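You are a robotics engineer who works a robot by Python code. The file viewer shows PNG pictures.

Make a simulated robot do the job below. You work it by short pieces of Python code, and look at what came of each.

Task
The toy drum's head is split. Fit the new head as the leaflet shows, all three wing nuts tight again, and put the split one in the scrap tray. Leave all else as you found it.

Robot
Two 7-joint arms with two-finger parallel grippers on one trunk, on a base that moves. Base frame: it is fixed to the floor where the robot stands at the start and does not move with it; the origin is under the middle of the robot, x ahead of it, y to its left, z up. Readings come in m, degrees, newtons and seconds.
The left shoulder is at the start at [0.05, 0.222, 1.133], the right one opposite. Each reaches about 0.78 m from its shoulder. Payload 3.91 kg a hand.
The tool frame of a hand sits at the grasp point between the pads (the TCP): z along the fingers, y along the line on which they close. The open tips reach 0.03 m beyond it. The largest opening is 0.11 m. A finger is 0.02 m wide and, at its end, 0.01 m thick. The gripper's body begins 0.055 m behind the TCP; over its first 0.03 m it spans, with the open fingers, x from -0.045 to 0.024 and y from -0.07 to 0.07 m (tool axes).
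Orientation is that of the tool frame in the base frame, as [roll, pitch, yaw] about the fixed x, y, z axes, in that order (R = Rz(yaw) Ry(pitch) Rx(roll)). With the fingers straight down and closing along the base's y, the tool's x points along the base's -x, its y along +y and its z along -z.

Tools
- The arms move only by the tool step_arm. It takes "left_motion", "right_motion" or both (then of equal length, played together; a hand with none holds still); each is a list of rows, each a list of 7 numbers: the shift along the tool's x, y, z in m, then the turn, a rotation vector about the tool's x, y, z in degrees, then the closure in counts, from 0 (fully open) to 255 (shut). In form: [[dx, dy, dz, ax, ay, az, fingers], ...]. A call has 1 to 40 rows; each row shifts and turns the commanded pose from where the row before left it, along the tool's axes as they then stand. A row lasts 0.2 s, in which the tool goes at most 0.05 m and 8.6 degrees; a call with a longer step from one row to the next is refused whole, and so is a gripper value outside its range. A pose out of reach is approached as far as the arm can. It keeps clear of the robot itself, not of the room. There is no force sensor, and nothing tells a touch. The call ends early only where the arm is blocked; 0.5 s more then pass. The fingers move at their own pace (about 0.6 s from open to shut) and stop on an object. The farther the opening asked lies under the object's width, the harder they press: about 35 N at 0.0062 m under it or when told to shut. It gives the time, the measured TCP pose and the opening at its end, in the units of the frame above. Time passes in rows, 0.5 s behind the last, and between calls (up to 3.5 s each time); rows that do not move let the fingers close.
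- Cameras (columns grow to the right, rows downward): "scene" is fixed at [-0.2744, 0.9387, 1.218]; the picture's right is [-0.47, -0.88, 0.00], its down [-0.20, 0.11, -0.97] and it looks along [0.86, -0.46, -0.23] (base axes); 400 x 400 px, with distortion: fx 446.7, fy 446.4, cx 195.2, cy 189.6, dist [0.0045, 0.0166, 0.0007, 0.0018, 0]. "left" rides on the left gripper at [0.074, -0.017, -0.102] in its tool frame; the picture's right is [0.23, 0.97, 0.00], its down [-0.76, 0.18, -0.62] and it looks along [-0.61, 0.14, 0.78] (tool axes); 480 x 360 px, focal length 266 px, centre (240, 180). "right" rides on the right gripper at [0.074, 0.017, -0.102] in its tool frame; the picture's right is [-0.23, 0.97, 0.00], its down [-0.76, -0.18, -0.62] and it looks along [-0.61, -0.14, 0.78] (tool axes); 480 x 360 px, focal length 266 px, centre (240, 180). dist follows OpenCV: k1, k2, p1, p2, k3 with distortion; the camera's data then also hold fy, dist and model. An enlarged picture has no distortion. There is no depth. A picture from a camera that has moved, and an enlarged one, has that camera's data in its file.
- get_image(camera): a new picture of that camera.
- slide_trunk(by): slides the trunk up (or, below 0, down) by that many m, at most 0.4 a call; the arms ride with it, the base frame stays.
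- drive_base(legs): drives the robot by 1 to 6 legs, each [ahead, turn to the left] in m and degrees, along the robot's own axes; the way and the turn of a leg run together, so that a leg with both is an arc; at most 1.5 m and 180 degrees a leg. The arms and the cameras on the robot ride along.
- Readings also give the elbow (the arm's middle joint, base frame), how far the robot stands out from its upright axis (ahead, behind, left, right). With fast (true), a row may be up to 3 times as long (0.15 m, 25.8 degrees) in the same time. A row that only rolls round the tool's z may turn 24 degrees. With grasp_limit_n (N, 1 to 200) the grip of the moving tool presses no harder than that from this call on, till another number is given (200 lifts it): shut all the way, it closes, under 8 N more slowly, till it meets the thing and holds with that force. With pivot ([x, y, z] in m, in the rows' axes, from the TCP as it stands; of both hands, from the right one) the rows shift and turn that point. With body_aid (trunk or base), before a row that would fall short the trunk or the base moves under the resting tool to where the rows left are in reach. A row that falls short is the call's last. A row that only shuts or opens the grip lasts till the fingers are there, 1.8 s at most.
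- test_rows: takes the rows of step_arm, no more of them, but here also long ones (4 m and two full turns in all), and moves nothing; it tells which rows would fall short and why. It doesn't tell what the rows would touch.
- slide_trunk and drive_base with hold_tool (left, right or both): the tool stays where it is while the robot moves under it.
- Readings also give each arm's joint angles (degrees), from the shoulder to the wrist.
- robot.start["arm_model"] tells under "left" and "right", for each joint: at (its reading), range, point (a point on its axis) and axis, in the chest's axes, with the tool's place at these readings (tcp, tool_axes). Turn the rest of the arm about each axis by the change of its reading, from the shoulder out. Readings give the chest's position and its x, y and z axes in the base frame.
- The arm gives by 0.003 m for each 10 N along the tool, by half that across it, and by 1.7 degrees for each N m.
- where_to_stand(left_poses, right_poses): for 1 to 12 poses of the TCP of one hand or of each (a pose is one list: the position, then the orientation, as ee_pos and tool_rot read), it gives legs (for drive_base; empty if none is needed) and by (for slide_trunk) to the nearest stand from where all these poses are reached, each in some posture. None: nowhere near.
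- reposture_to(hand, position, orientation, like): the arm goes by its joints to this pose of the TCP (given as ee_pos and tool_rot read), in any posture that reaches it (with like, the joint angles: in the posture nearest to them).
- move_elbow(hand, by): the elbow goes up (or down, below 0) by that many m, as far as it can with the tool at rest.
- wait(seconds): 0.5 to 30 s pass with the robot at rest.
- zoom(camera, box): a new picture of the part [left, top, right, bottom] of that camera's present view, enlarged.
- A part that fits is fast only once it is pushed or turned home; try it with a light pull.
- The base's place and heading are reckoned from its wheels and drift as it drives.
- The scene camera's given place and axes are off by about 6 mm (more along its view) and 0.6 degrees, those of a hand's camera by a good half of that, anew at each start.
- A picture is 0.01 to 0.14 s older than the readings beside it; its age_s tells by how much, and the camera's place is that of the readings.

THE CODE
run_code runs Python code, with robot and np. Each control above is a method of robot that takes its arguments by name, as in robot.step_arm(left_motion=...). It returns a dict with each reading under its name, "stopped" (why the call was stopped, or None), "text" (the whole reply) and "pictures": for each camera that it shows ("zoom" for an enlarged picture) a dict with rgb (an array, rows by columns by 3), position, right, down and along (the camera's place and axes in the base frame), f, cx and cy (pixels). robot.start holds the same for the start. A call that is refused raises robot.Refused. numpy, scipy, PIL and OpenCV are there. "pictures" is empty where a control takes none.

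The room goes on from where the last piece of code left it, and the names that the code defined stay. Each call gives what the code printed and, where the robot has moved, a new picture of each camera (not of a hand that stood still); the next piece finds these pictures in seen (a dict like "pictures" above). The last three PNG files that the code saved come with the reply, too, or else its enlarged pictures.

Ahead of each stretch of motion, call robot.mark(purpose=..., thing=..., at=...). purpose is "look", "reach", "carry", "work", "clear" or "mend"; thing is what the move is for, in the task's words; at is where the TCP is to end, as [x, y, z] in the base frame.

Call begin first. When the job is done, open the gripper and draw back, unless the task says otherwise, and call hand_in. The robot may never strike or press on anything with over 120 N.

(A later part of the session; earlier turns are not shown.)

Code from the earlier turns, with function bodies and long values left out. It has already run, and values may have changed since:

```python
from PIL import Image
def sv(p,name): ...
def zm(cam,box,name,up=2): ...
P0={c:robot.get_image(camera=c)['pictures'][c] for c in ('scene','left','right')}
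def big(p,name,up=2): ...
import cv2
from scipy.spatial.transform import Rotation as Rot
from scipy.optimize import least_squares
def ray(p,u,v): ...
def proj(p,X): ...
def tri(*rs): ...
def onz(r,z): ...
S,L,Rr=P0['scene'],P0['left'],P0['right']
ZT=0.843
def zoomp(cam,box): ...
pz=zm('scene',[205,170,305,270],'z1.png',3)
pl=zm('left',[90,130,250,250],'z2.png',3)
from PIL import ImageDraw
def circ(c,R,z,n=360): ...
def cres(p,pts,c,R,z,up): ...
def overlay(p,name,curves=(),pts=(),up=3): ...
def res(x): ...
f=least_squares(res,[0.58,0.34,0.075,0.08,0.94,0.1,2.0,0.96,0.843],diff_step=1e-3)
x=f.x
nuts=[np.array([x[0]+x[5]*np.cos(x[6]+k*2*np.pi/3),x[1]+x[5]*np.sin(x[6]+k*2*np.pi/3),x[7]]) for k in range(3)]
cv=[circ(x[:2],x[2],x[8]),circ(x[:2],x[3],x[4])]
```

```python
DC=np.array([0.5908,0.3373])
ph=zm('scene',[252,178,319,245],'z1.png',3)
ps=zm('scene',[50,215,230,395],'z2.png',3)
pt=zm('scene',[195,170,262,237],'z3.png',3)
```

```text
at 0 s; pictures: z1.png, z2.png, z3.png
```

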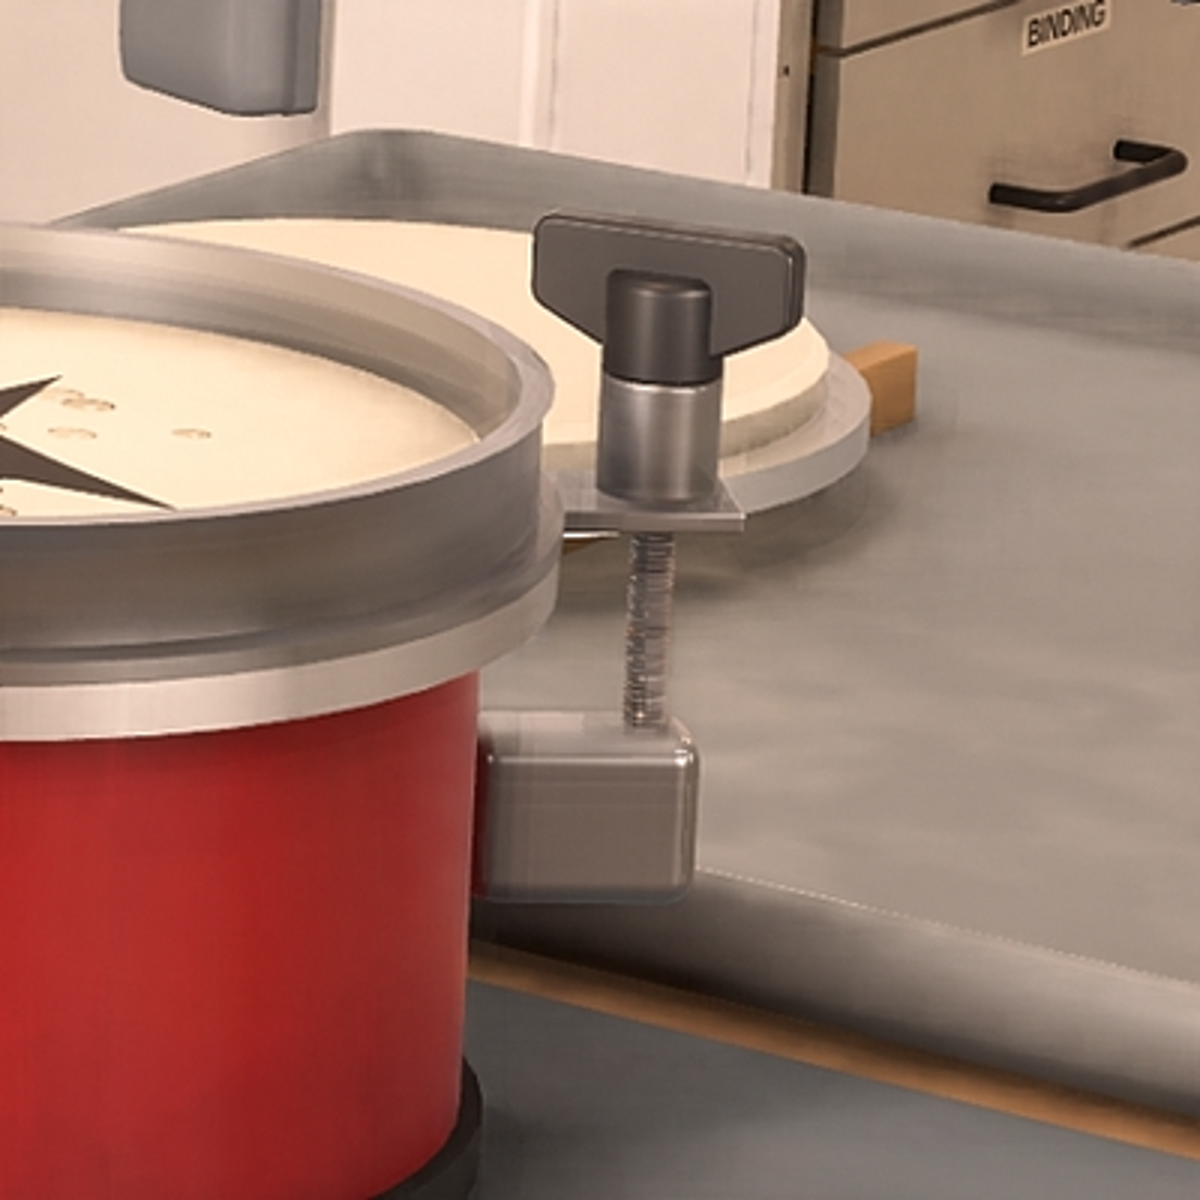

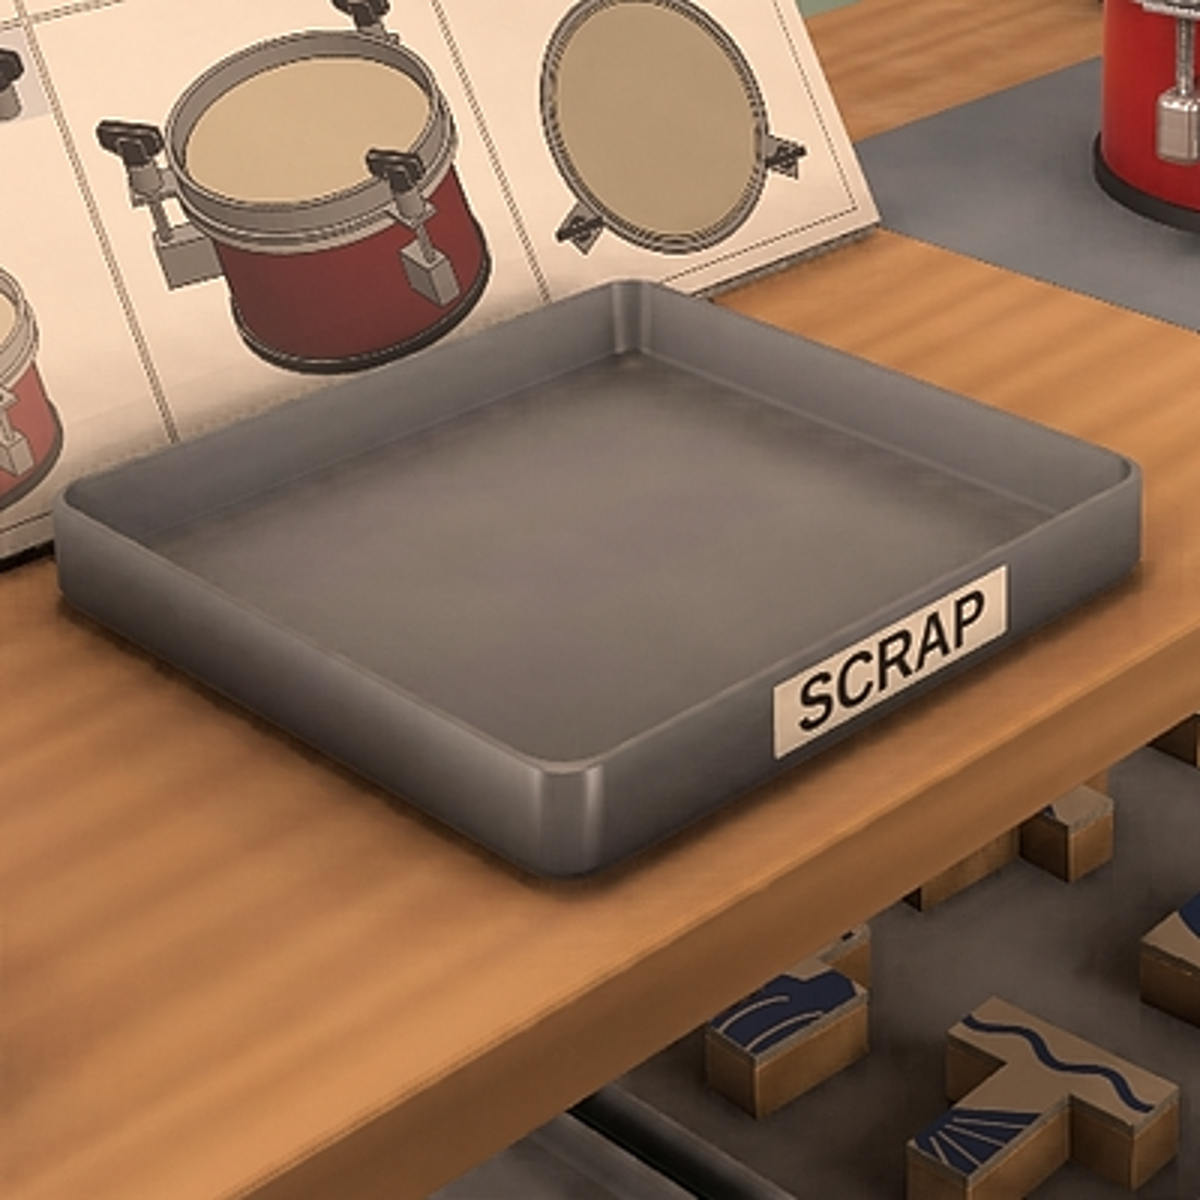

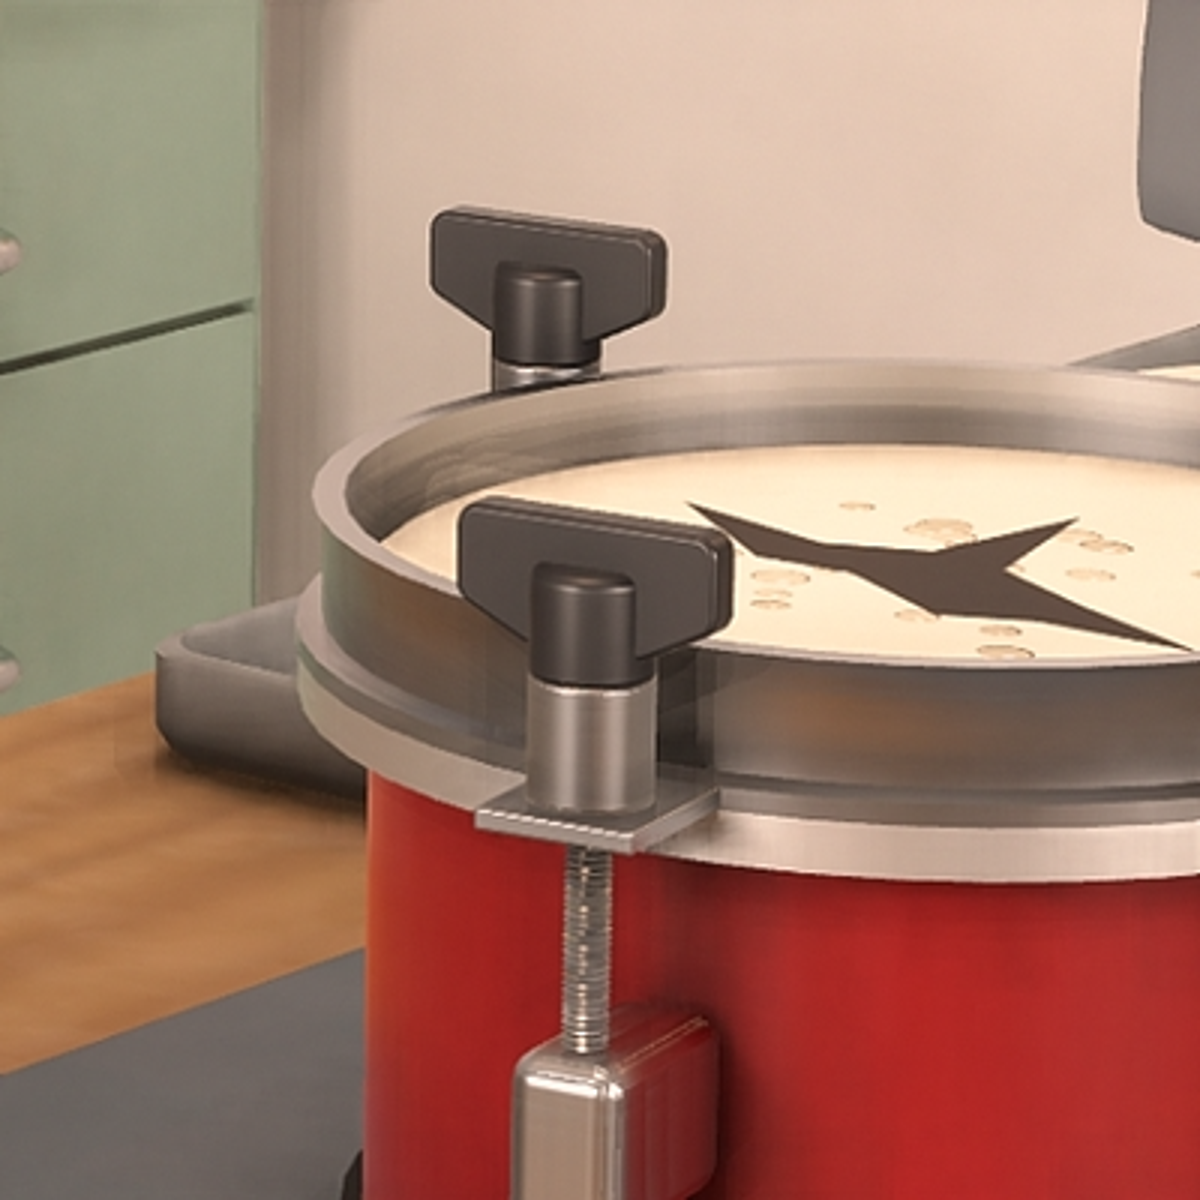

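```python
TH=np.radians(20.0); U=np.array([np.cos(TH),np.sin(TH)]); V=np.array([-np.sin(TH),np.cos(TH)])
def uv(X): d=np.array(X)[:2]-DC; return np.array([d@U,d@V])
def W(u,v,z): return np.r_[DC+u*U+v*V,z]
def onvert(p,u,v,xy,up=3,off=0):
    o,d=ray(p,u/up,v/up); h=d[:2]/np.linalg.norm(d[:2]); t=((np.array(xy[:2])-o[:2])@h-off)/np.linalg.norm(d[:2]); return o+t*d
A,B,C=nuts
print('A heights')
for nm,(u,v),off in [('top',(596,516),0),('hubtop',(585,575),0.005),('hub/barrel',(592,688),0.008),('barrel bottom',(590,815),0.008),('lugtop',(585,1053),0.003),('wing end bottom',(461,592),0.0)]:
    print(nm,onvert(pt,u,v,A,off=off))
sc=np.linalg.norm(A-S['position'])/(pt['f']*3)*1000;print('mm/px',sc,'barrel',(657-527)*sc,'stud',(610-564)*sc,'wing',(735-458)*sc)
for nm,(u,v),R in [('hoop top',(930,669),0.0845),('flange top',(930,808),0.087),('flange bot',(930,829),0.087),('ring bot',(930,882),0.087)]:
    print(nm,onvert(pt,u,v,DC,off=R))
print('head far edge', onvert(pt,900,443,DC,off=-0.079))
print('B heights')
for nm,(u,v),off in [('top',(668,226),0),('barrel bottom',(657,503),0.008),('lugtop',(645,728),0.003),('lugbot',(600,903),0.008)]:
    print(nm,onvert(ph,u,v,B,off=off))
# slat
b=onz(ray(ph,914/3,418/3),ZT+0.003); print('slat corner',b,uv(b),onvert(ph,917,348,b))
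for zr in (0.858,0.862,0.866):
    def rs(x): return np.array(cres(ph,[(870,400),(800,457),(740,477)],x[:2],0.0865,zr,3)+cres(ph,[(300,219),(450,225),(150,228),(828,360),(760,410),(570,445)],x[:2],x[2],x[3],3))
    g=least_squares(rs,[0.82,0.13,0.079,zr+0.007],diff_step=1e-3);print(zr,g.x,uv(g.x),g.fun)
b=onz(ray(ps,568/3,880/3),ZT);t=onvert(ps,568,772,b);print(b,t)
for q in [(568,772),(1142,470),(628,279),(55,500)]: X=onz(ray(ps,q[0]/3,q[1]/3),t[2]);print(X,uv(X))
print([uv(n) for n in nuts])
```

```text
A heights
top [0.5407 0.4233 0.9698]
hubtop [0.5372 0.427  0.9635]
hub/barrel [0.5341 0.4277 0.9499]
barrel bottom [0.534  0.4277 0.9335]
lugtop [0.5383 0.4251 0.9008]
wing end bottom [0.5494 0.4375 0.9598]
mm/px 0.12458901903209967 barrel 16.196572474172957 stud 5.731094875476584 wing 34.51115827189161
hoop top [0.5216 0.3858 0.9499]
flange top [0.5193 0.3869 0.9326]
flange bot [0.5193 0.3868 0.9299]
ring bot [0.5191 0.3866 0.923 ]
head far edge [0.6589 0.2969 0.9385]
B heights
top [0.5413 0.251  0.9693]
barrel bottom [0.535  0.2559 0.933 ]
lugtop [0.5388 0.2527 0.9   ]
lugbot [0.5381 0.2597 0.8764]
slat corner [ 0.806  -0.0317  0.846 ] [ 0.0761 -0.4203] [ 0.8062 -0.0315  0.8591]
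0.858 [0.842  0.0635 0.0806 0.8664] [ 0.1424 -0.3432] [3.3186 0.7804 3.2872 3.8497 3.4326 1.9123 5.2568 2.4445 6.5371]
0.862 [0.8282 0.076  0.0806 0.8708] [ 0.1337 -0.3267] [4.9754 2.9148 1.1436 3.2698 3.4959 0.6666 3.6995 1.6787 4.6875]
0.866 [0.8186 0.0838 0.0801 0.8739] [ 0.1273 -0.3161] [1.0973 0.4561 2.3862 3.1676 3.3537 0.2454 3.9384 1.4187 4.3146]
[0.2833 0.7426 0.843 ] [0.283  0.7419 0.8693]
[0.283  0.7419 0.8693] [-0.1508  0.4854]
[0.3532 0.5533 0.8693] [-0.1494  0.2842]
[0.5446 0.6244 0.8693] [0.0548 0.2856]
[0.4709 0.8136 0.8693] [0.0503 0.4886]
[array([-0.0175,  0.098 ]), array([-0.0761, -0.0642]), array([ 0.0937, -0.0339])]
at 0 s; pictures: none, as the robot has not moved
```

```python
for z in (0.05,0.3):
    print(z,[onz(ray(Rr,u,0),z)[:2].round(2) for u in (0,60,120,180,240,300)])
# table leg bottom (right cam) and lower shelf
print('leg foot',uv(onz(ray(Rr,600/3,222/3),0.0)))
print('shelf corner',uv(tri(ray(S,1135/3,855/3),ray(Rr,543/3,432/3))[0]),tri(ray(S,1135/3,855/3),ray(Rr,543/3,432/3)))
print('edge L', [uv(onz(ray(L,u/3,v/3),ZT)) for u,v in [(0,305),(700,212),(1440,125)]])
AM=robot.start['arm_model']
def fk(hand,q):
    m=AM[hand]; R=np.eye(3); t=np.zeros(3); pts=[]
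    for i in range(7):
        p=np.array(m['point'][i]); a=np.array(m['axis'][i]); a=a/np.linalg.norm(a)
        pts.append(R@p+t)
        Ri=Rot.from_rotvec(a*np.radians(q[i]-m['at'][i])).as_matrix()
        t=t+R@(p-Ri@p); R=R@Ri
    return R@np.array(m['tcp'])+t, R@np.array(m['tool_axes']).T, pts
def ik(hand,pos,Rm,chest,head,q0=None,w=1e-4):
    Rz=Rot.from_euler('z',head,degrees=True).as_matrix()
    p=Rz.T@(np.array(pos)-chest); Rl=Rz.T@Rm
    rg=np.array(AM[hand]['range']); q0=np.array(AM[hand]['at'] if q0 is None else q0,float)
    def r(q):
        t,R,_=fk(hand,q); return np.r_[t-p,0.2*Rot.from_matrix(R.T@Rl).as_rotvec(),w*np.radians(q-q0)]
    s=least_squares(r,np.clip(q0,rg[:,0]+2.1,rg[:,1]-2.1),bounds=(rg[:,0]+2,rg[:,1]-2),x_scale=50)
    return s.x.round(0),round(float(np.linalg.norm(s.fun[:6])),4)
for e in (2,10,20,30,40):
    q=np.array(AM['left']['at']);q[3]=e; _,_,pts=fk('left',q); print(e,np.linalg.norm(pts[5]-pts[1]))
import inspect
print([m for m in dir(robot) if not m.startswith('_')])
```

```text
0.05 [array([ 0.15, -0.81]), array([ 0.2, -0.6]), array([ 0.25, -0.38]), array([ 0.3 , -0.17]), array([0.35, 0.05]), array([0.4 , 0.27])]
0.3 [array([ 0.18, -0.63]), array([ 0.22, -0.46]), array([ 0.26, -0.29]), array([ 0.3 , -0.12]), array([0.33, 0.06]), array([0.37, 0.23])]
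leg foot [-0.1837 -0.4921]
shelf corner [-0.1695 -0.4759] (array([ 0.5942, -0.1678,  0.609 ]), [0.0028, 0.0028])
edge L [array([-0.1806, -0.1711]), array([-0.183 ,  0.1418]), array([-0.181 ,  0.4303])]
2 0.5862813326309978
10 0.5869287069244021
20 0.5837188456484205
30 0.5760677469546076
40 0.5640336896612939
['Refused', 'start']
at 0 s; pictures: none, as the robot has not moved
```

```python
def Rdown(yaw): return Rot.from_euler('xyz',[180,0,yaw],degrees=True).as_matrix()
def Rpoint(az,pitch,camtop=True):
    a,p=np.radians([az,pitch]); z=np.array([np.cos(p)*np.cos(a),np.cos(p)*np.sin(a),-np.sin(p)]); x=np.array([np.sin(p)*np.cos(a),np.sin(p)*np.sin(a),np.cos(p)])*(1 if camtop else -1)
    return np.stack([x,np.cross(z,x),z],1)
chest=np.array([0.153,0.068,1.134]); hd=5
for nm,n in zip('ABC',nuts):
    for yaw in (90,180,270):
        print(nm,yaw,ik('left',n+[0,0,0.023],Rdown(yaw),chest,hd))
Rl=Rpoint(60,25)
tipB=np.r_[DC+0.087*np.array([np.cos(np.radians(240)),np.sin(np.radians(240))]),0.886]
pB=tipB-0.03*Rl[:,2]
for q0 in (None,[20,30,-20,100,0,0,0],[20,30,-20,100,-90,0,-90]):
    q,e=ik('right',pB,Rl,chest,hd,q0); print(q,e,[ (Rot.from_euler('z',hd,degrees=True).apply(p)+chest).round(3) for p in np.array(fk('right',q)[2])[[3,5]]])
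```

```text
A 90 (array([-40., 125.,  34., 106., 113., -73., -61.]), 0.0)
A 180 (array([-36., 128.,  27., 106., 117., -69.,  27.]), 0.0)
A 270 (array([-31., 138.,  15., 106., 127., -60., 111.]), 0.0)
B 90 (array([-56., 143.,  58., 111., 112., -72., -32.]), 0.0)
B 180 (array([-54., 144.,  55., 111., 114., -70.,  57.]), 0.0)
B 270 (array([-53., 145.,  54., 111., 114., -70., 147.]), 0.0)
C 90 (array([-64., 145.,  56.,  77., 115., -74., -62.]), 0.0247)
C 180 (array([-64., 145.,  56.,  77., 115., -74.,  28.]), 0.0246)
C 270 (array([-64., 145.,  56.,  77., 115., -74., 118.]), 0.0246)
[  15.    0.  -47.  111. -162.   55.   -4.] 0.0062 [array([ 0.311, -0.127,  0.85 ]), array([0.453, 0.089, 0.98 ])]
[  15.    0.  -47.  111. -162.   55.   -4.] 0.0062 [array([ 0.311, -0.127,  0.85 ]), array([0.453, 0.089, 0.98 ])]
[  15.    0.  -47.  111. -162.   55.   -4.] 0.0062 [array([ 0.311, -0.127,  0.85 ]), array([0.453, 0.089, 0.98 ])]
at 0 s; pictures: none, as the robot has not moved
```

```python
for h in AM:
    t,R,_=fk(h,AM[h]['at']); print(R.round(4), np.linalg.det(R))
def fkJ(hand,q):
    m=AM[hand]; R=np.eye(3); t=np.zeros(3); pts=[];ax=[]
    for i in range(7):
        p=np.array(m['point'][i]); a=np.array(m['axis'][i]); a=a/np.linalg.norm(a)
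        pts.append(R@p+t); ax.append(R@a)
        Ri=Rot.from_rotvec(a*np.radians(q[i]-m['at'][i])).as_matrix()
        t=t+R@(p-Ri@p); R=R@Ri
    T=R@np.array(m['tcp'])+t
    J=np.array([np.r_[np.cross(a,T-p),0.2*a] for a,p in zip(ax,pts)]).T
    return T,R@np.array(m['tool_axes']).T,pts,J
def ik(hand,pos,Rm,chest,head,q0=None,n=150,mid=0.02):
    Rz=Rot.from_euler('z',head,degrees=True).as_matrix()
    p=Rz.T@(np.array(pos)-chest); Rl=Rz.T@Rm
    rg=np.array(AM[hand]['range']); q=np.array(AM[hand]['at'] if q0 is None else q0,float)
    for it in range(n):
        T,R,pts,J=fkJ(hand,q); e=np.r_[p-T,0.2*Rot.from_matrix(Rl@R.T).as_rotvec()]
        Ji=J.T@np.linalg.inv(J@J.T+1e-4*np.eye(6)); dq=Ji@e
        s=(q-rg.mean(1))/(np.ptp(rg,axis=1)/2)
        if it<n-20: dq+=(np.eye(7)-Ji@J)@(-mid*s**3*5)
        dq*=min(1,0.15/np.abs(dq).max()); q=np.clip(q+np.degrees(dq),rg[:,0]+2,rg[:,1]-2)
    return q.round(0),round(float(np.linalg.norm(e)),4),(Rz@pts[3]+chest).round(3)
for nm,n in zip('ABC',nuts):
    for yaw in (90,180,270):
        print(nm,yaw,ik('left',n+[0,0,0.023],Rdown(yaw),chest,hd))
for q0 in (None,[20,30,-20,100,0,0,0],[20,30,-20,100,-90,0,-90],[20,60,-20,100,90,0,90]):
    print(ik('right',pB,Rl,chest,hd,q0))
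```

```text
[[-1.     -0.0001 -0.0001]
 [-0.0001  1.      0.0001]
 [ 0.0001  0.0001 -1.    ]] 1.00000003
[[-1.     -0.0001  0.0001]
 [-0.0001  1.     -0.0001]
 [-0.0001 -0.0001 -1.    ]] 1.00000003
A 90 (array([-39., 126.,  32., 106., 114., -72., -61.]), 0.0, array([0.29 , 0.54 , 1.265]))
A 180 (array([-39., 126.,  32., 106., 114., -72.,  29.]), 0.0, array([0.29 , 0.539, 1.266]))
A 270 (array([-37., 127.,  29., 106., 116., -70., 118.]), 0.0, array([0.29 , 0.534, 1.274]))
B 90 (array([-53., 145.,  54., 111., 115., -69., -33.]), 0.0006, array([0.377, 0.469, 1.279]))
B 180 (array([-53., 145.,  53., 111., 115., -69.,  57.]), 0.0007, array([0.377, 0.469, 1.279]))
B 270 (array([-52., 145.,  53., 111., 115., -69., 147.]), 0.0019, array([0.376, 0.469, 1.28 ]))
C 90 (array([-64., 145.,  57.,  68., 117., -79., -65.]), 0.0566, array([0.401, 0.47 , 1.235]))
C 180 (array([-64., 145.,  57.,  68., 117., -79.,  25.]), 0.0565, array([0.401, 0.47 , 1.235]))
C 270 (array([-64., 145.,  57.,  68., 117., -79., 115.]), 0.0565, array([0.401, 0.47 , 1.235]))
(array([  23.,    7.,  -56.,  112., -162.,   53.,   11.]), 0.0174, array([ 0.349, -0.157,  0.864]))
(array([  68.,   17., -100.,  111.,    3.,  -45., -106.]), 0.0, array([ 0.496, -0.192,  1.024]))
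(array([  22.,    7.,  -55.,  112., -162.,   53.,   11.]), 0.0173, array([ 0.348, -0.156,  0.864]))
(array([  98.,    3., -130.,  112.,  162.,   47.,  122.]), 0.0408, array([ 0.518, -0.124,  1.161]))
at 0 s; pictures: none, as the robot has not moved
```

```python
for nm,n in zip('ABC',nuts):
    for yaw in (90,180,270):
        print(nm,yaw,ik('left',n+[0,0,0.023],Rdown(yaw),chest,hd,[45,55,-40,95,120,-85,20]))
Rl=Rpoint(60,22)
tipB[2]=0.888
pB=tipB-0.03*Rl[:,2]
for mid in (0,0.02):
  for q0 in ([50,20,-80,111,5,-45,-125],[50,20,-80,111,-150,45,50]):
    print(ik('right',pB,Rl,chest,hd,q0,mid=mid))
Rl2=Rpoint(60,30,False)
for q0 in (None,[50,20,-80,111,5,-45,60]):
    print(ik('right',tipB-0.03*Rl2[:,2],Rl2,chest,hd,q0))
```

```text
A 90 (array([  88.,   66.,  -78.,  106.,   92., -100.,  -55.]), 0.0, array([0.297, 0.57 , 1.133]))
A 180 (array([  88.,   66.,  -78.,  106.,   92., -100.,   35.]), 0.0, array([0.297, 0.57 , 1.134]))
A 270 (array([  88.,   66.,  -79.,  106.,   92., -100.,  125.]), 0.0, array([0.297, 0.57 , 1.134]))
B 90 (array([ 96.,  43., -88., 111.,  97., -94., -26.]), 0.0, array([0.397, 0.5  , 1.16 ]))
B 180 (array([ 96.,  43., -88., 111.,  97., -94.,  64.]), 0.0, array([0.397, 0.5  , 1.161]))
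B 270 (array([ 99.,  43., -91., 111.,  98., -92., 154.]), 0.0, array([0.396, 0.5  , 1.169]))
C 90 (array([ 91.,  32., -82.,  67.,  87., -98., -61.]), 0.0, array([0.432, 0.459, 1.142]))
C 180 (array([ 91.,  32., -82.,  67.,  87., -98.,  29.]), 0.0, array([0.432, 0.459, 1.142]))
C 270 (array([ 91.,  32., -81.,  67.,  87., -99., 119.]), 0.0, array([0.432, 0.459, 1.14 ]))
(array([  49.,   18.,  -83.,  112.,    4.,  -44., -127.]), 0.0, array([ 0.449, -0.203,  0.948]))
(array([  11.,   -1.,  -45.,  112., -162.,   52.,   -7.]), 0.0123, array([ 0.29 , -0.123,  0.845]))
(array([  65.,   18.,  -99.,  112.,   -2.,  -44., -105.]), 0.0, array([ 0.488, -0.198,  1.009]))
(array([  14.,    2.,  -48.,  112., -162.,   51.,   -2.]), 0.0143, array([ 0.305, -0.136,  0.848]))
(array([  61.,   16.,  -89.,  111., -162.,   50., -125.]), 0.0109, array([ 0.481, -0.19 ,  0.991]))
(array([ 42.,  13., -71., 111.,  17., -55.,  33.]), 0.0, array([ 0.427, -0.18 ,  0.92 ]))
at 0 s; pictures: none, as the robot has not moved
```

```python
ST={}
def upd(r,show=True):
    global ST
    ST.update({k:v for k,v in r.items() if k not in('pictures','text')})
    if show:
        print('t',r.get('t'),'stopped',r.get('stopped'))
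        for h in ('left','right'):
            if h+'_ee_pos' in r: print(' ',h,r[h+'_ee_pos'],r[h+'_tool_rot'],'gap',r[h+'_finger_gap'],'q',r.get(h+'_joint angles'),'elb',r.get(h+'_elbow'))
    return r
robot.mark(purpose='reach',thing='toy drum',at=[0.462,0.508,1.081])
r=upd(robot.drive_base(legs=[[0.04,30],[0.088,0],[0.04,-24]]));print(r['text'])
```

```text
t 4.1 stopped None
  left [0.4573, 0.5105, 1.0807] [180.0, -0.1, -174.1] gap 0.11 q [-2.4, 109.9, 15.0, 107.9, 112.7, -95.0, 22.0] elb [0.1739, 0.5717, 1.2381]
  right [0.482, 0.156, 1.1319] [179.9, 0.0, -174.1] gap 0.11 q [106.6, 2.7, -71.3, 90.4, -72.3, 108.6, -86.6] elb [0.5068, -0.1176, 1.2222]
t: 4.1
left_ee_pos: [0.4573, 0.5105, 1.0807]
left_tool_rot: [180.0, -0.1, -174.1]
left_finger_gap: 0.11
left_joint angles: [-2.4, 109.9, 15.0, 107.9, 112.7, -95.0, 22.0]
left_elbow: [0.1739, 0.5717, 1.2381]
right_ee_pos: [0.482, 0.156, 1.1319]
right_tool_rot: [179.9, 0.0, -174.1]
right_finger_gap: 0.11
right_joint angles: [106.6, 2.7, -71.3, 90.4, -72.3, 108.6, -86.6]
right_elbow: [0.5068, -0.1176, 1.2222]
trunk travel left (down, up): [-0.375, 0.107]
robot x, y, heading: [0.1511, 0.0664, 6.1]
stands out: [0.399, 0.293, 0.569, 0.293]
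chest position: [0.1533, 0.0667, 1.1341]
chest axes: [[0.9949, 0.1007, -0.0002], [-0.1007, 0.9949, 0.0002], [0.0002, -0.0002, 1.0]]
at 4 s; pictures: scene, right, left
```

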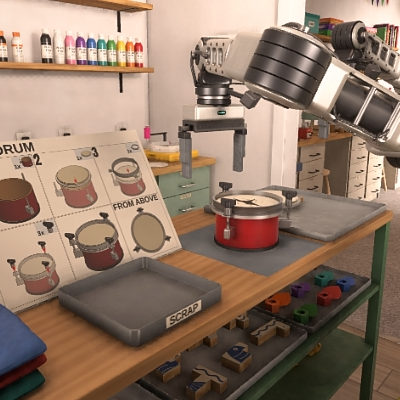

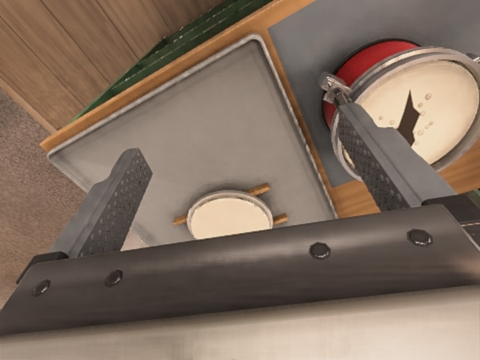

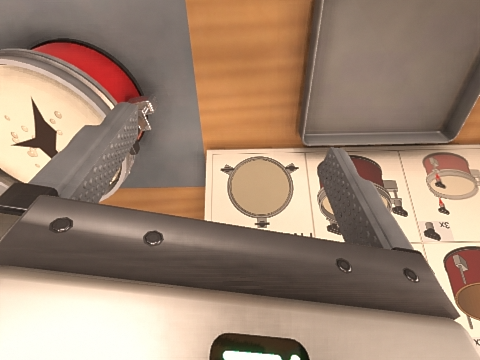

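```python
r1=zm('right',[300,20,480,200],'z1.png',3); r2=zm('right',[160,160,300,265],'z2.png',3); l1=zm('left',[0,20,180,200],'z3.png',3)
print(r1['rgb'].shape,r2['rgb'].shape,l1['rgb'].shape)
P1=dict(seen)
```

```text
(360, 480, 3) (360, 480, 3) (360, 480, 3)
at 4 s; pictures: z1.png, z2.png, z3.png
```

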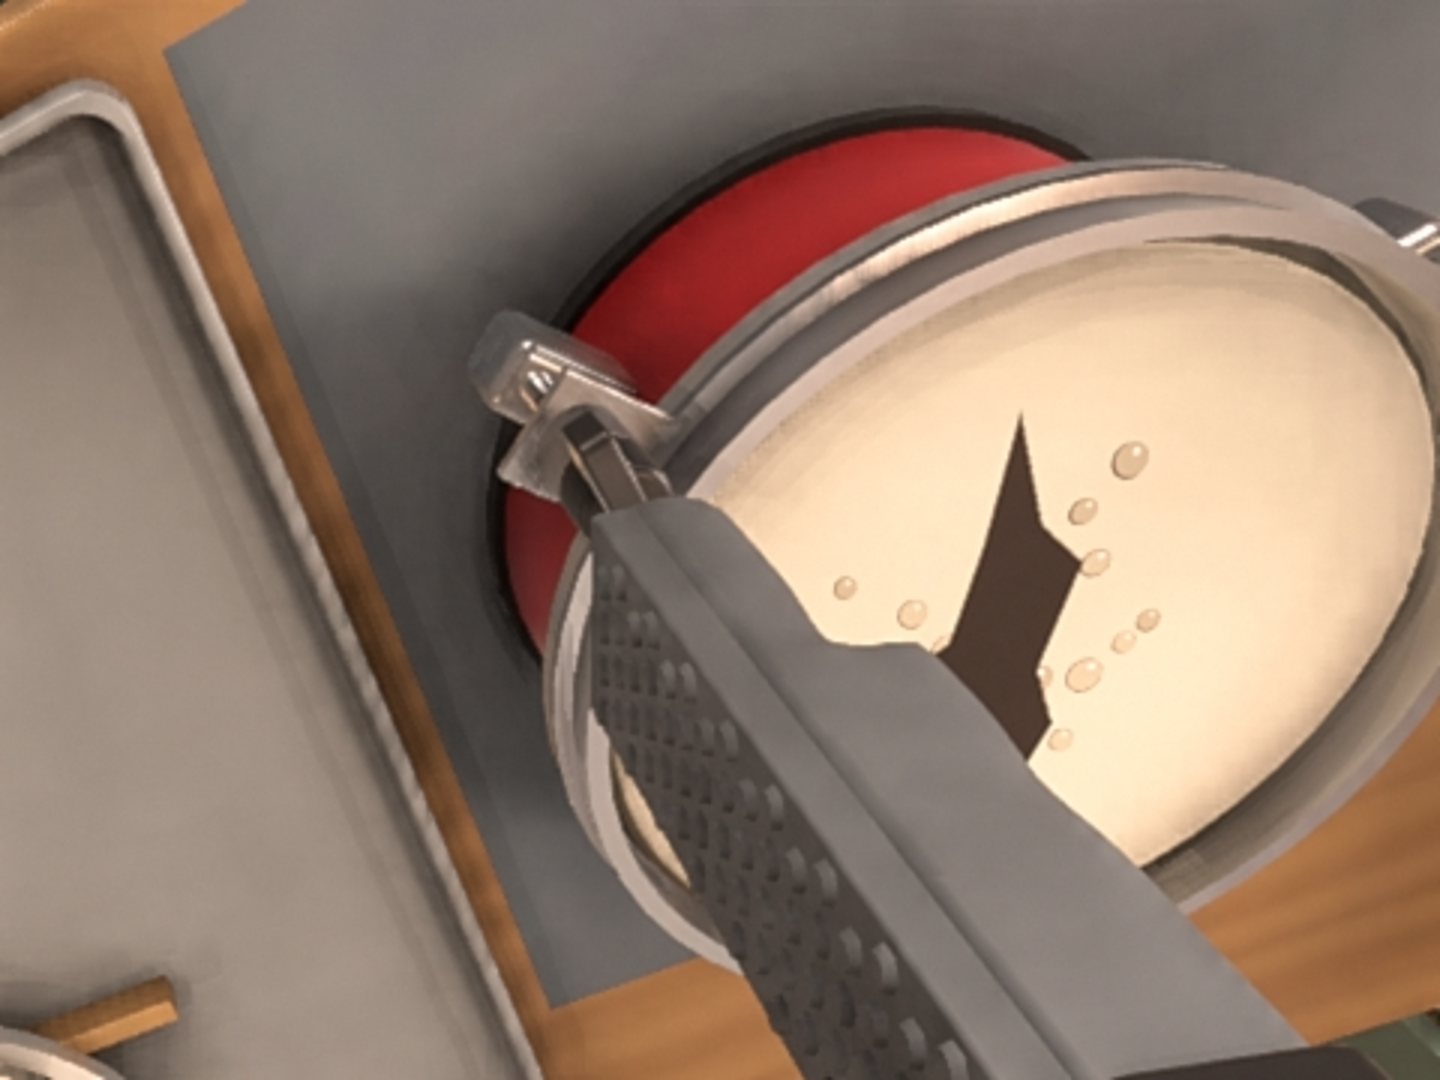

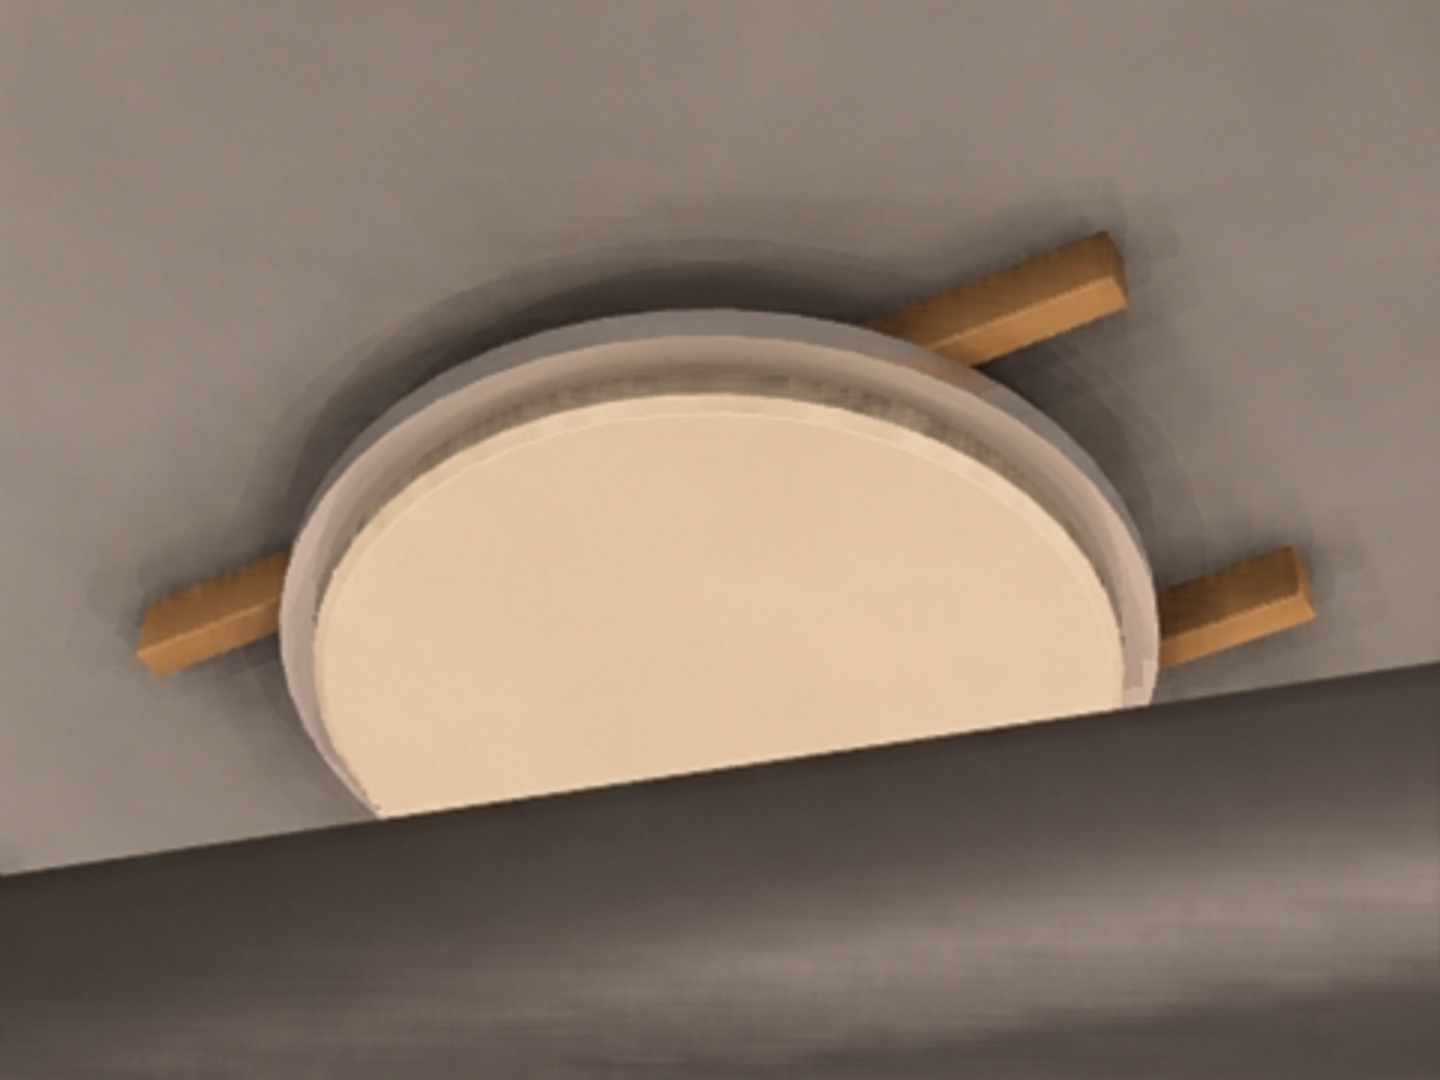

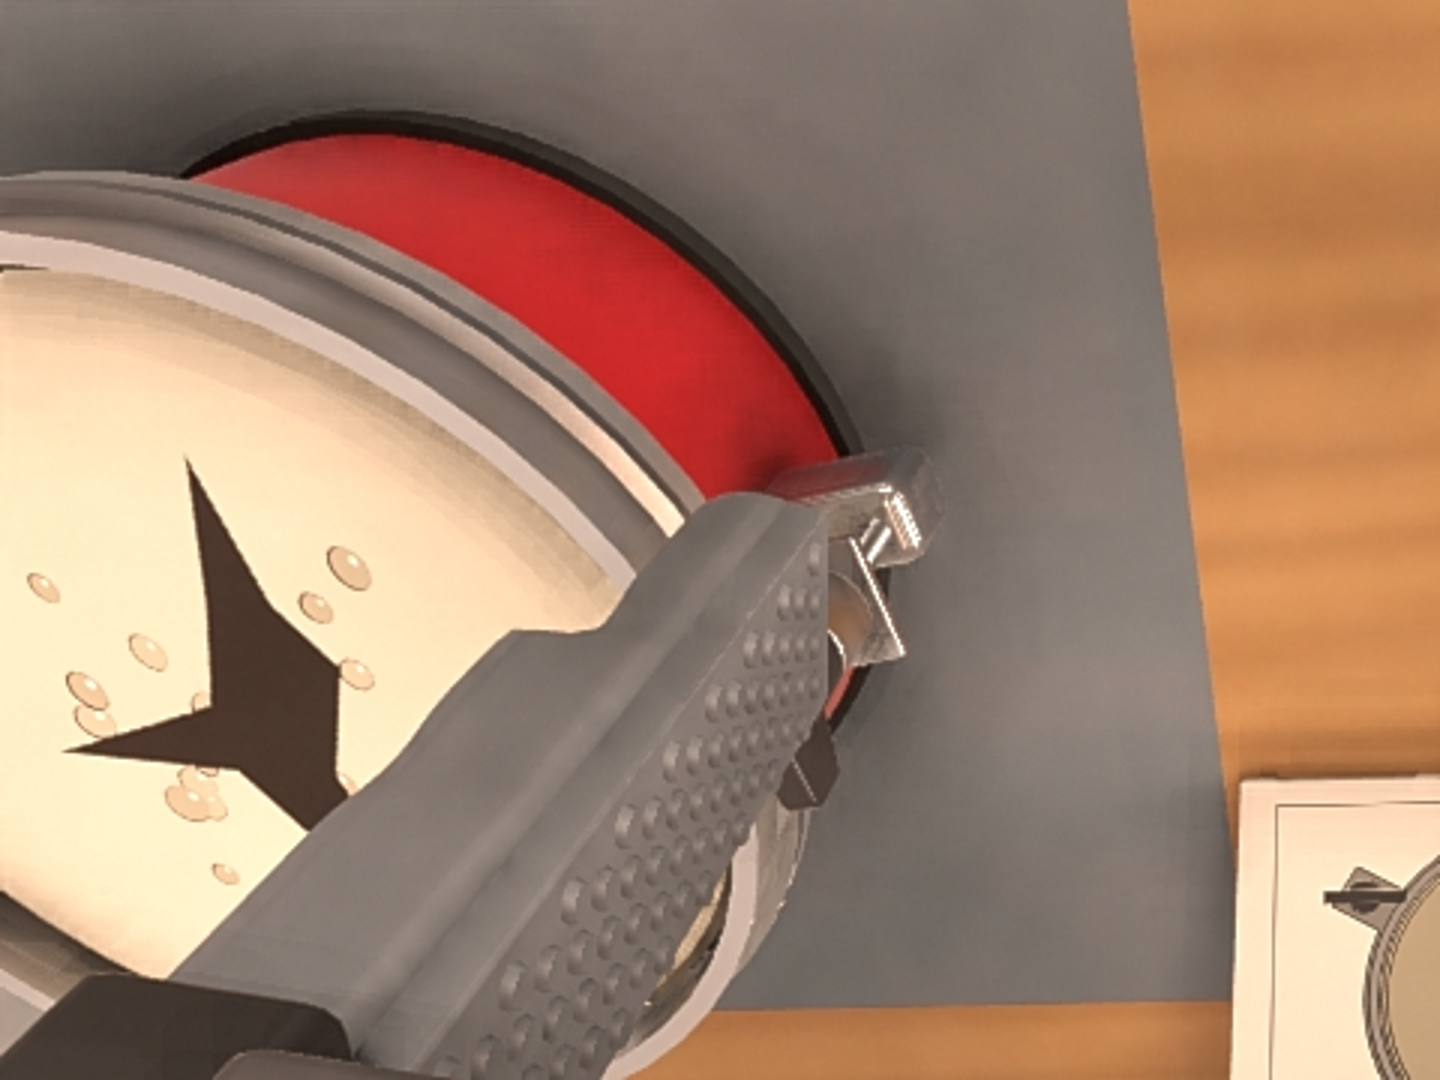

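```python
def R3(p,u,v,up=3): return ray(p,u/up,v/up)
for a,b in [((1021,411),(187,456)),((1130,460),(349,568)),((845,588),(43,587))]:
    print(tri(R3(r1,*a),R3(l1,*b)), onz(R3(r1,*a),0.9385), onz(R3(l1,*b),0.9385))
print('scene crack tip',onz(R3(pz,682,435),0.9385))
print('mat NR',onz(R3(r1,163,52),ZT),'mat FR',onz(R3(r1,553,1006),ZT))
def nutcurves(n,ang,ztop=0.9698):
    d=np.array([np.cos(np.radians(ang)),np.sin(np.radians(ang)),0]);e=np.array([-d[1],d[0],0]);c=np.r_[n[:2],ztop]
    return [np.array([c+a*0.017*d+b*0.003*e for a,b in [(1,1),(1,-1),(-1,-1),(-1,1),(1,1)]]),circ(n,0.008,ztop-0.0365,40),circ(n,0.008,ztop-0.02,40),circ(n,0.003,0.9,20)]
cv=[circ(DC,0.08,0.8426),circ(DC,0.0845,0.9497)]+sum([nutcurves(n,90) for n in nuts],[])
overlay(r1,'z1.png',cv);overlay(l1,'z2.png',cv)
def rs(x): return np.array(cres(r2,[(720,335),(500,385),(350,490),(281,630),(330,765),(940,375),(1100,490),(1160,640)],x[:2],x[2],0.866,3))
g=least_squares(rs,[0.82,0.09,0.0865],diff_step=1e-3);print(g.x,uv(g.x),g.fun)
for q in [(137,655),(160,676),(1116,275),(1128,300),(1302,590),(1316,614)]: X=onz(R3(r2,*q),0.859);print(X,uv(X))
```

```text
(array([0.5331, 0.3362, 0.9474]), [0.0001, 0.0001]) [0.5369 0.3415 0.9385] [0.5389 0.3305 0.9385]
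(array([0.5448, 0.3582, 0.9478]), [0.0, 0.0]) [0.5493 0.3645 0.9385] [0.551  0.3532 0.9385]
(array([0.5644, 0.3114, 0.9475]), [0.0, 0.0]) [0.5694 0.316  0.9385] [0.5712 0.3048 0.9385]
scene crack tip [0.5477 0.3258 0.9385]
mat NR [0.4734 0.1935 0.843 ] mat FR [0.7592 0.3002 0.843 ]
[0.8136 0.0943 0.0869] [ 0.1263 -0.3045] [5.0316 5.5015 7.634  5.7606 2.1057 5.9194 0.8678 3.7124]
[ 0.8021 -0.0246  0.859 ] [ 0.0748 -0.4123]
[ 0.8088 -0.0217  0.859 ] [ 0.082  -0.4119]
[0.7274 0.178  0.859 ] [ 0.0738 -0.1964]
[0.7335 0.1798 0.859 ] [ 0.0803 -0.1968]
[0.8136 0.2094 0.859 ] [ 0.1656 -0.1963]
[0.8209 0.2121 0.859 ] [ 0.1733 -0.1964]
at 4 s; pictures: z1.png, z2.png
```

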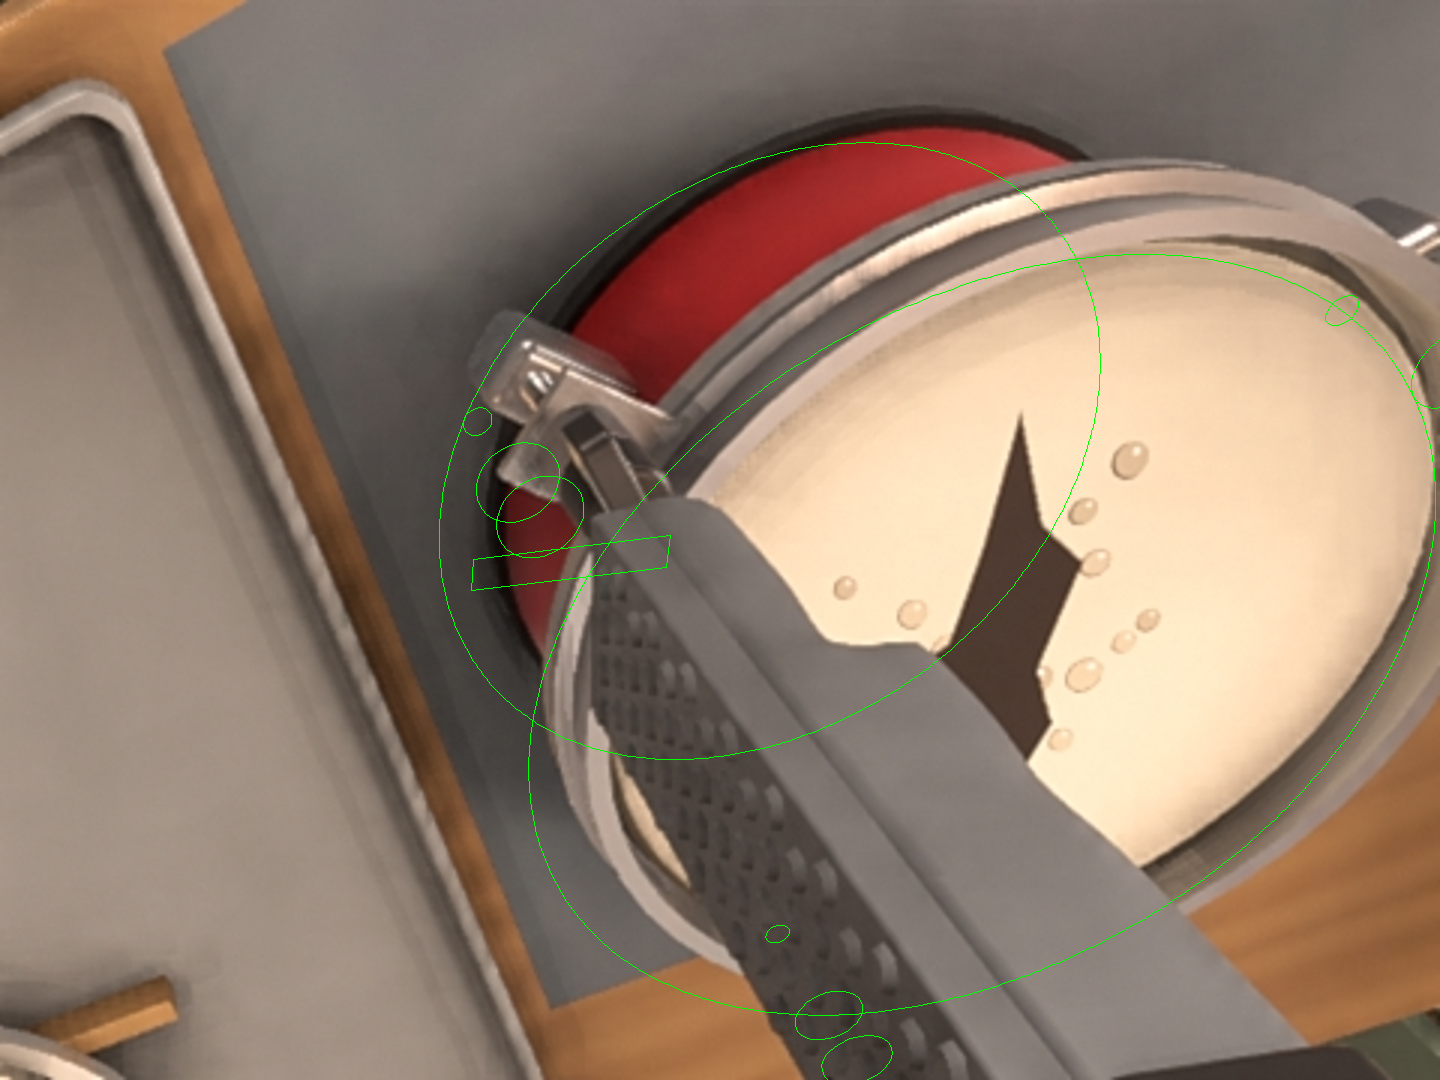

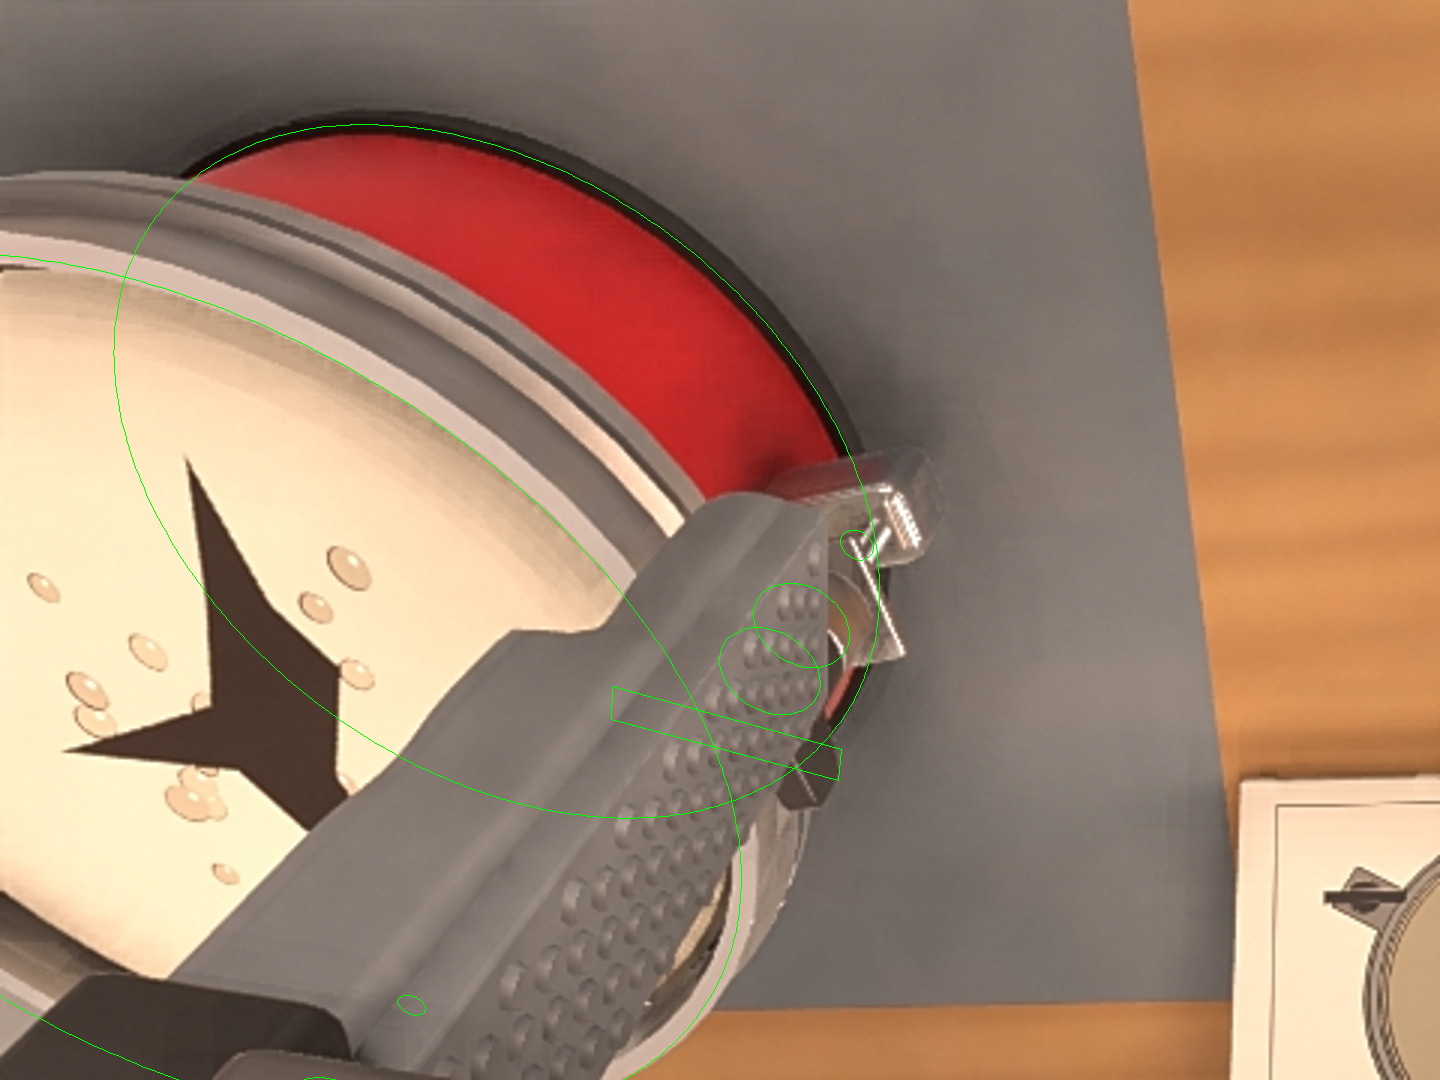

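```python
def pose(h,st=None):
    st=st or ST
    return np.array(st[h+'_ee_pos']),Rot.from_euler('xyz',st[h+'_tool_rot'],degrees=True).as_matrix()
def fing(h,g=None,st=None):
    p,R=pose(h,st); g=(st or ST)[h+'_finger_gap'] if g is None else g
    out=[]
    for s in (1,-1):
        out.append(np.array([p+R@np.array([a,s*g/2,b]) for a,b in [(0.01,-0.03),(0.01,0.03),(-0.01,0.03),(-0.01,-0.03)]]))
    return out
for h in ('left','right'):
    p,R=pose(h); c=P1[h]; print(h,R.T@(c['position']-p),R.T@c['right'],R.T@c['down'],R.T@c['along'])
fl1=zoomp('left',[80,90,160,170]);fl2=zoomp('left',[300,135,380,215]);fr1=zoomp('right',[100,135,180,215]);fr2=zoomp('right',[320,90,400,170])
def tile(names,out,cols=2):
    ims=[Image.open(n) for n in names]; w,h=ims[0].size; T=Image.new('RGB',(w*cols,h*((len(ims)+cols-1)//cols)))
    for i,im in enumerate(ims): T.paste(im,((i%cols)*w,(i//cols)*h))
    T.save(out)
for p,h,n in [(fl1,'left','a.jpg'),(fl2,'left','b.jpg'),(fr1,'right','c.jpg'),(fr2,'right','d.jpg')]: overlay(p,n,fing(h),up=2)
tile(['a.jpg','b.jpg'],'z1.png');tile(['c.jpg','d.jpg'],'z2.png')
```

```text
left [ 0.0736 -0.0163 -0.1034] [0.2253 0.9743 0.0004] [-0.7614  0.1764 -0.6239] [-0.6079  0.1403  0.7814]
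right [ 0.0724  0.0178 -0.1022] [-0.2301  0.9732  0.0009] [-0.7608 -0.1793 -0.6238] [-0.6068 -0.1441  0.7816]
at 4 s; pictures: z1.png, z2.png
```

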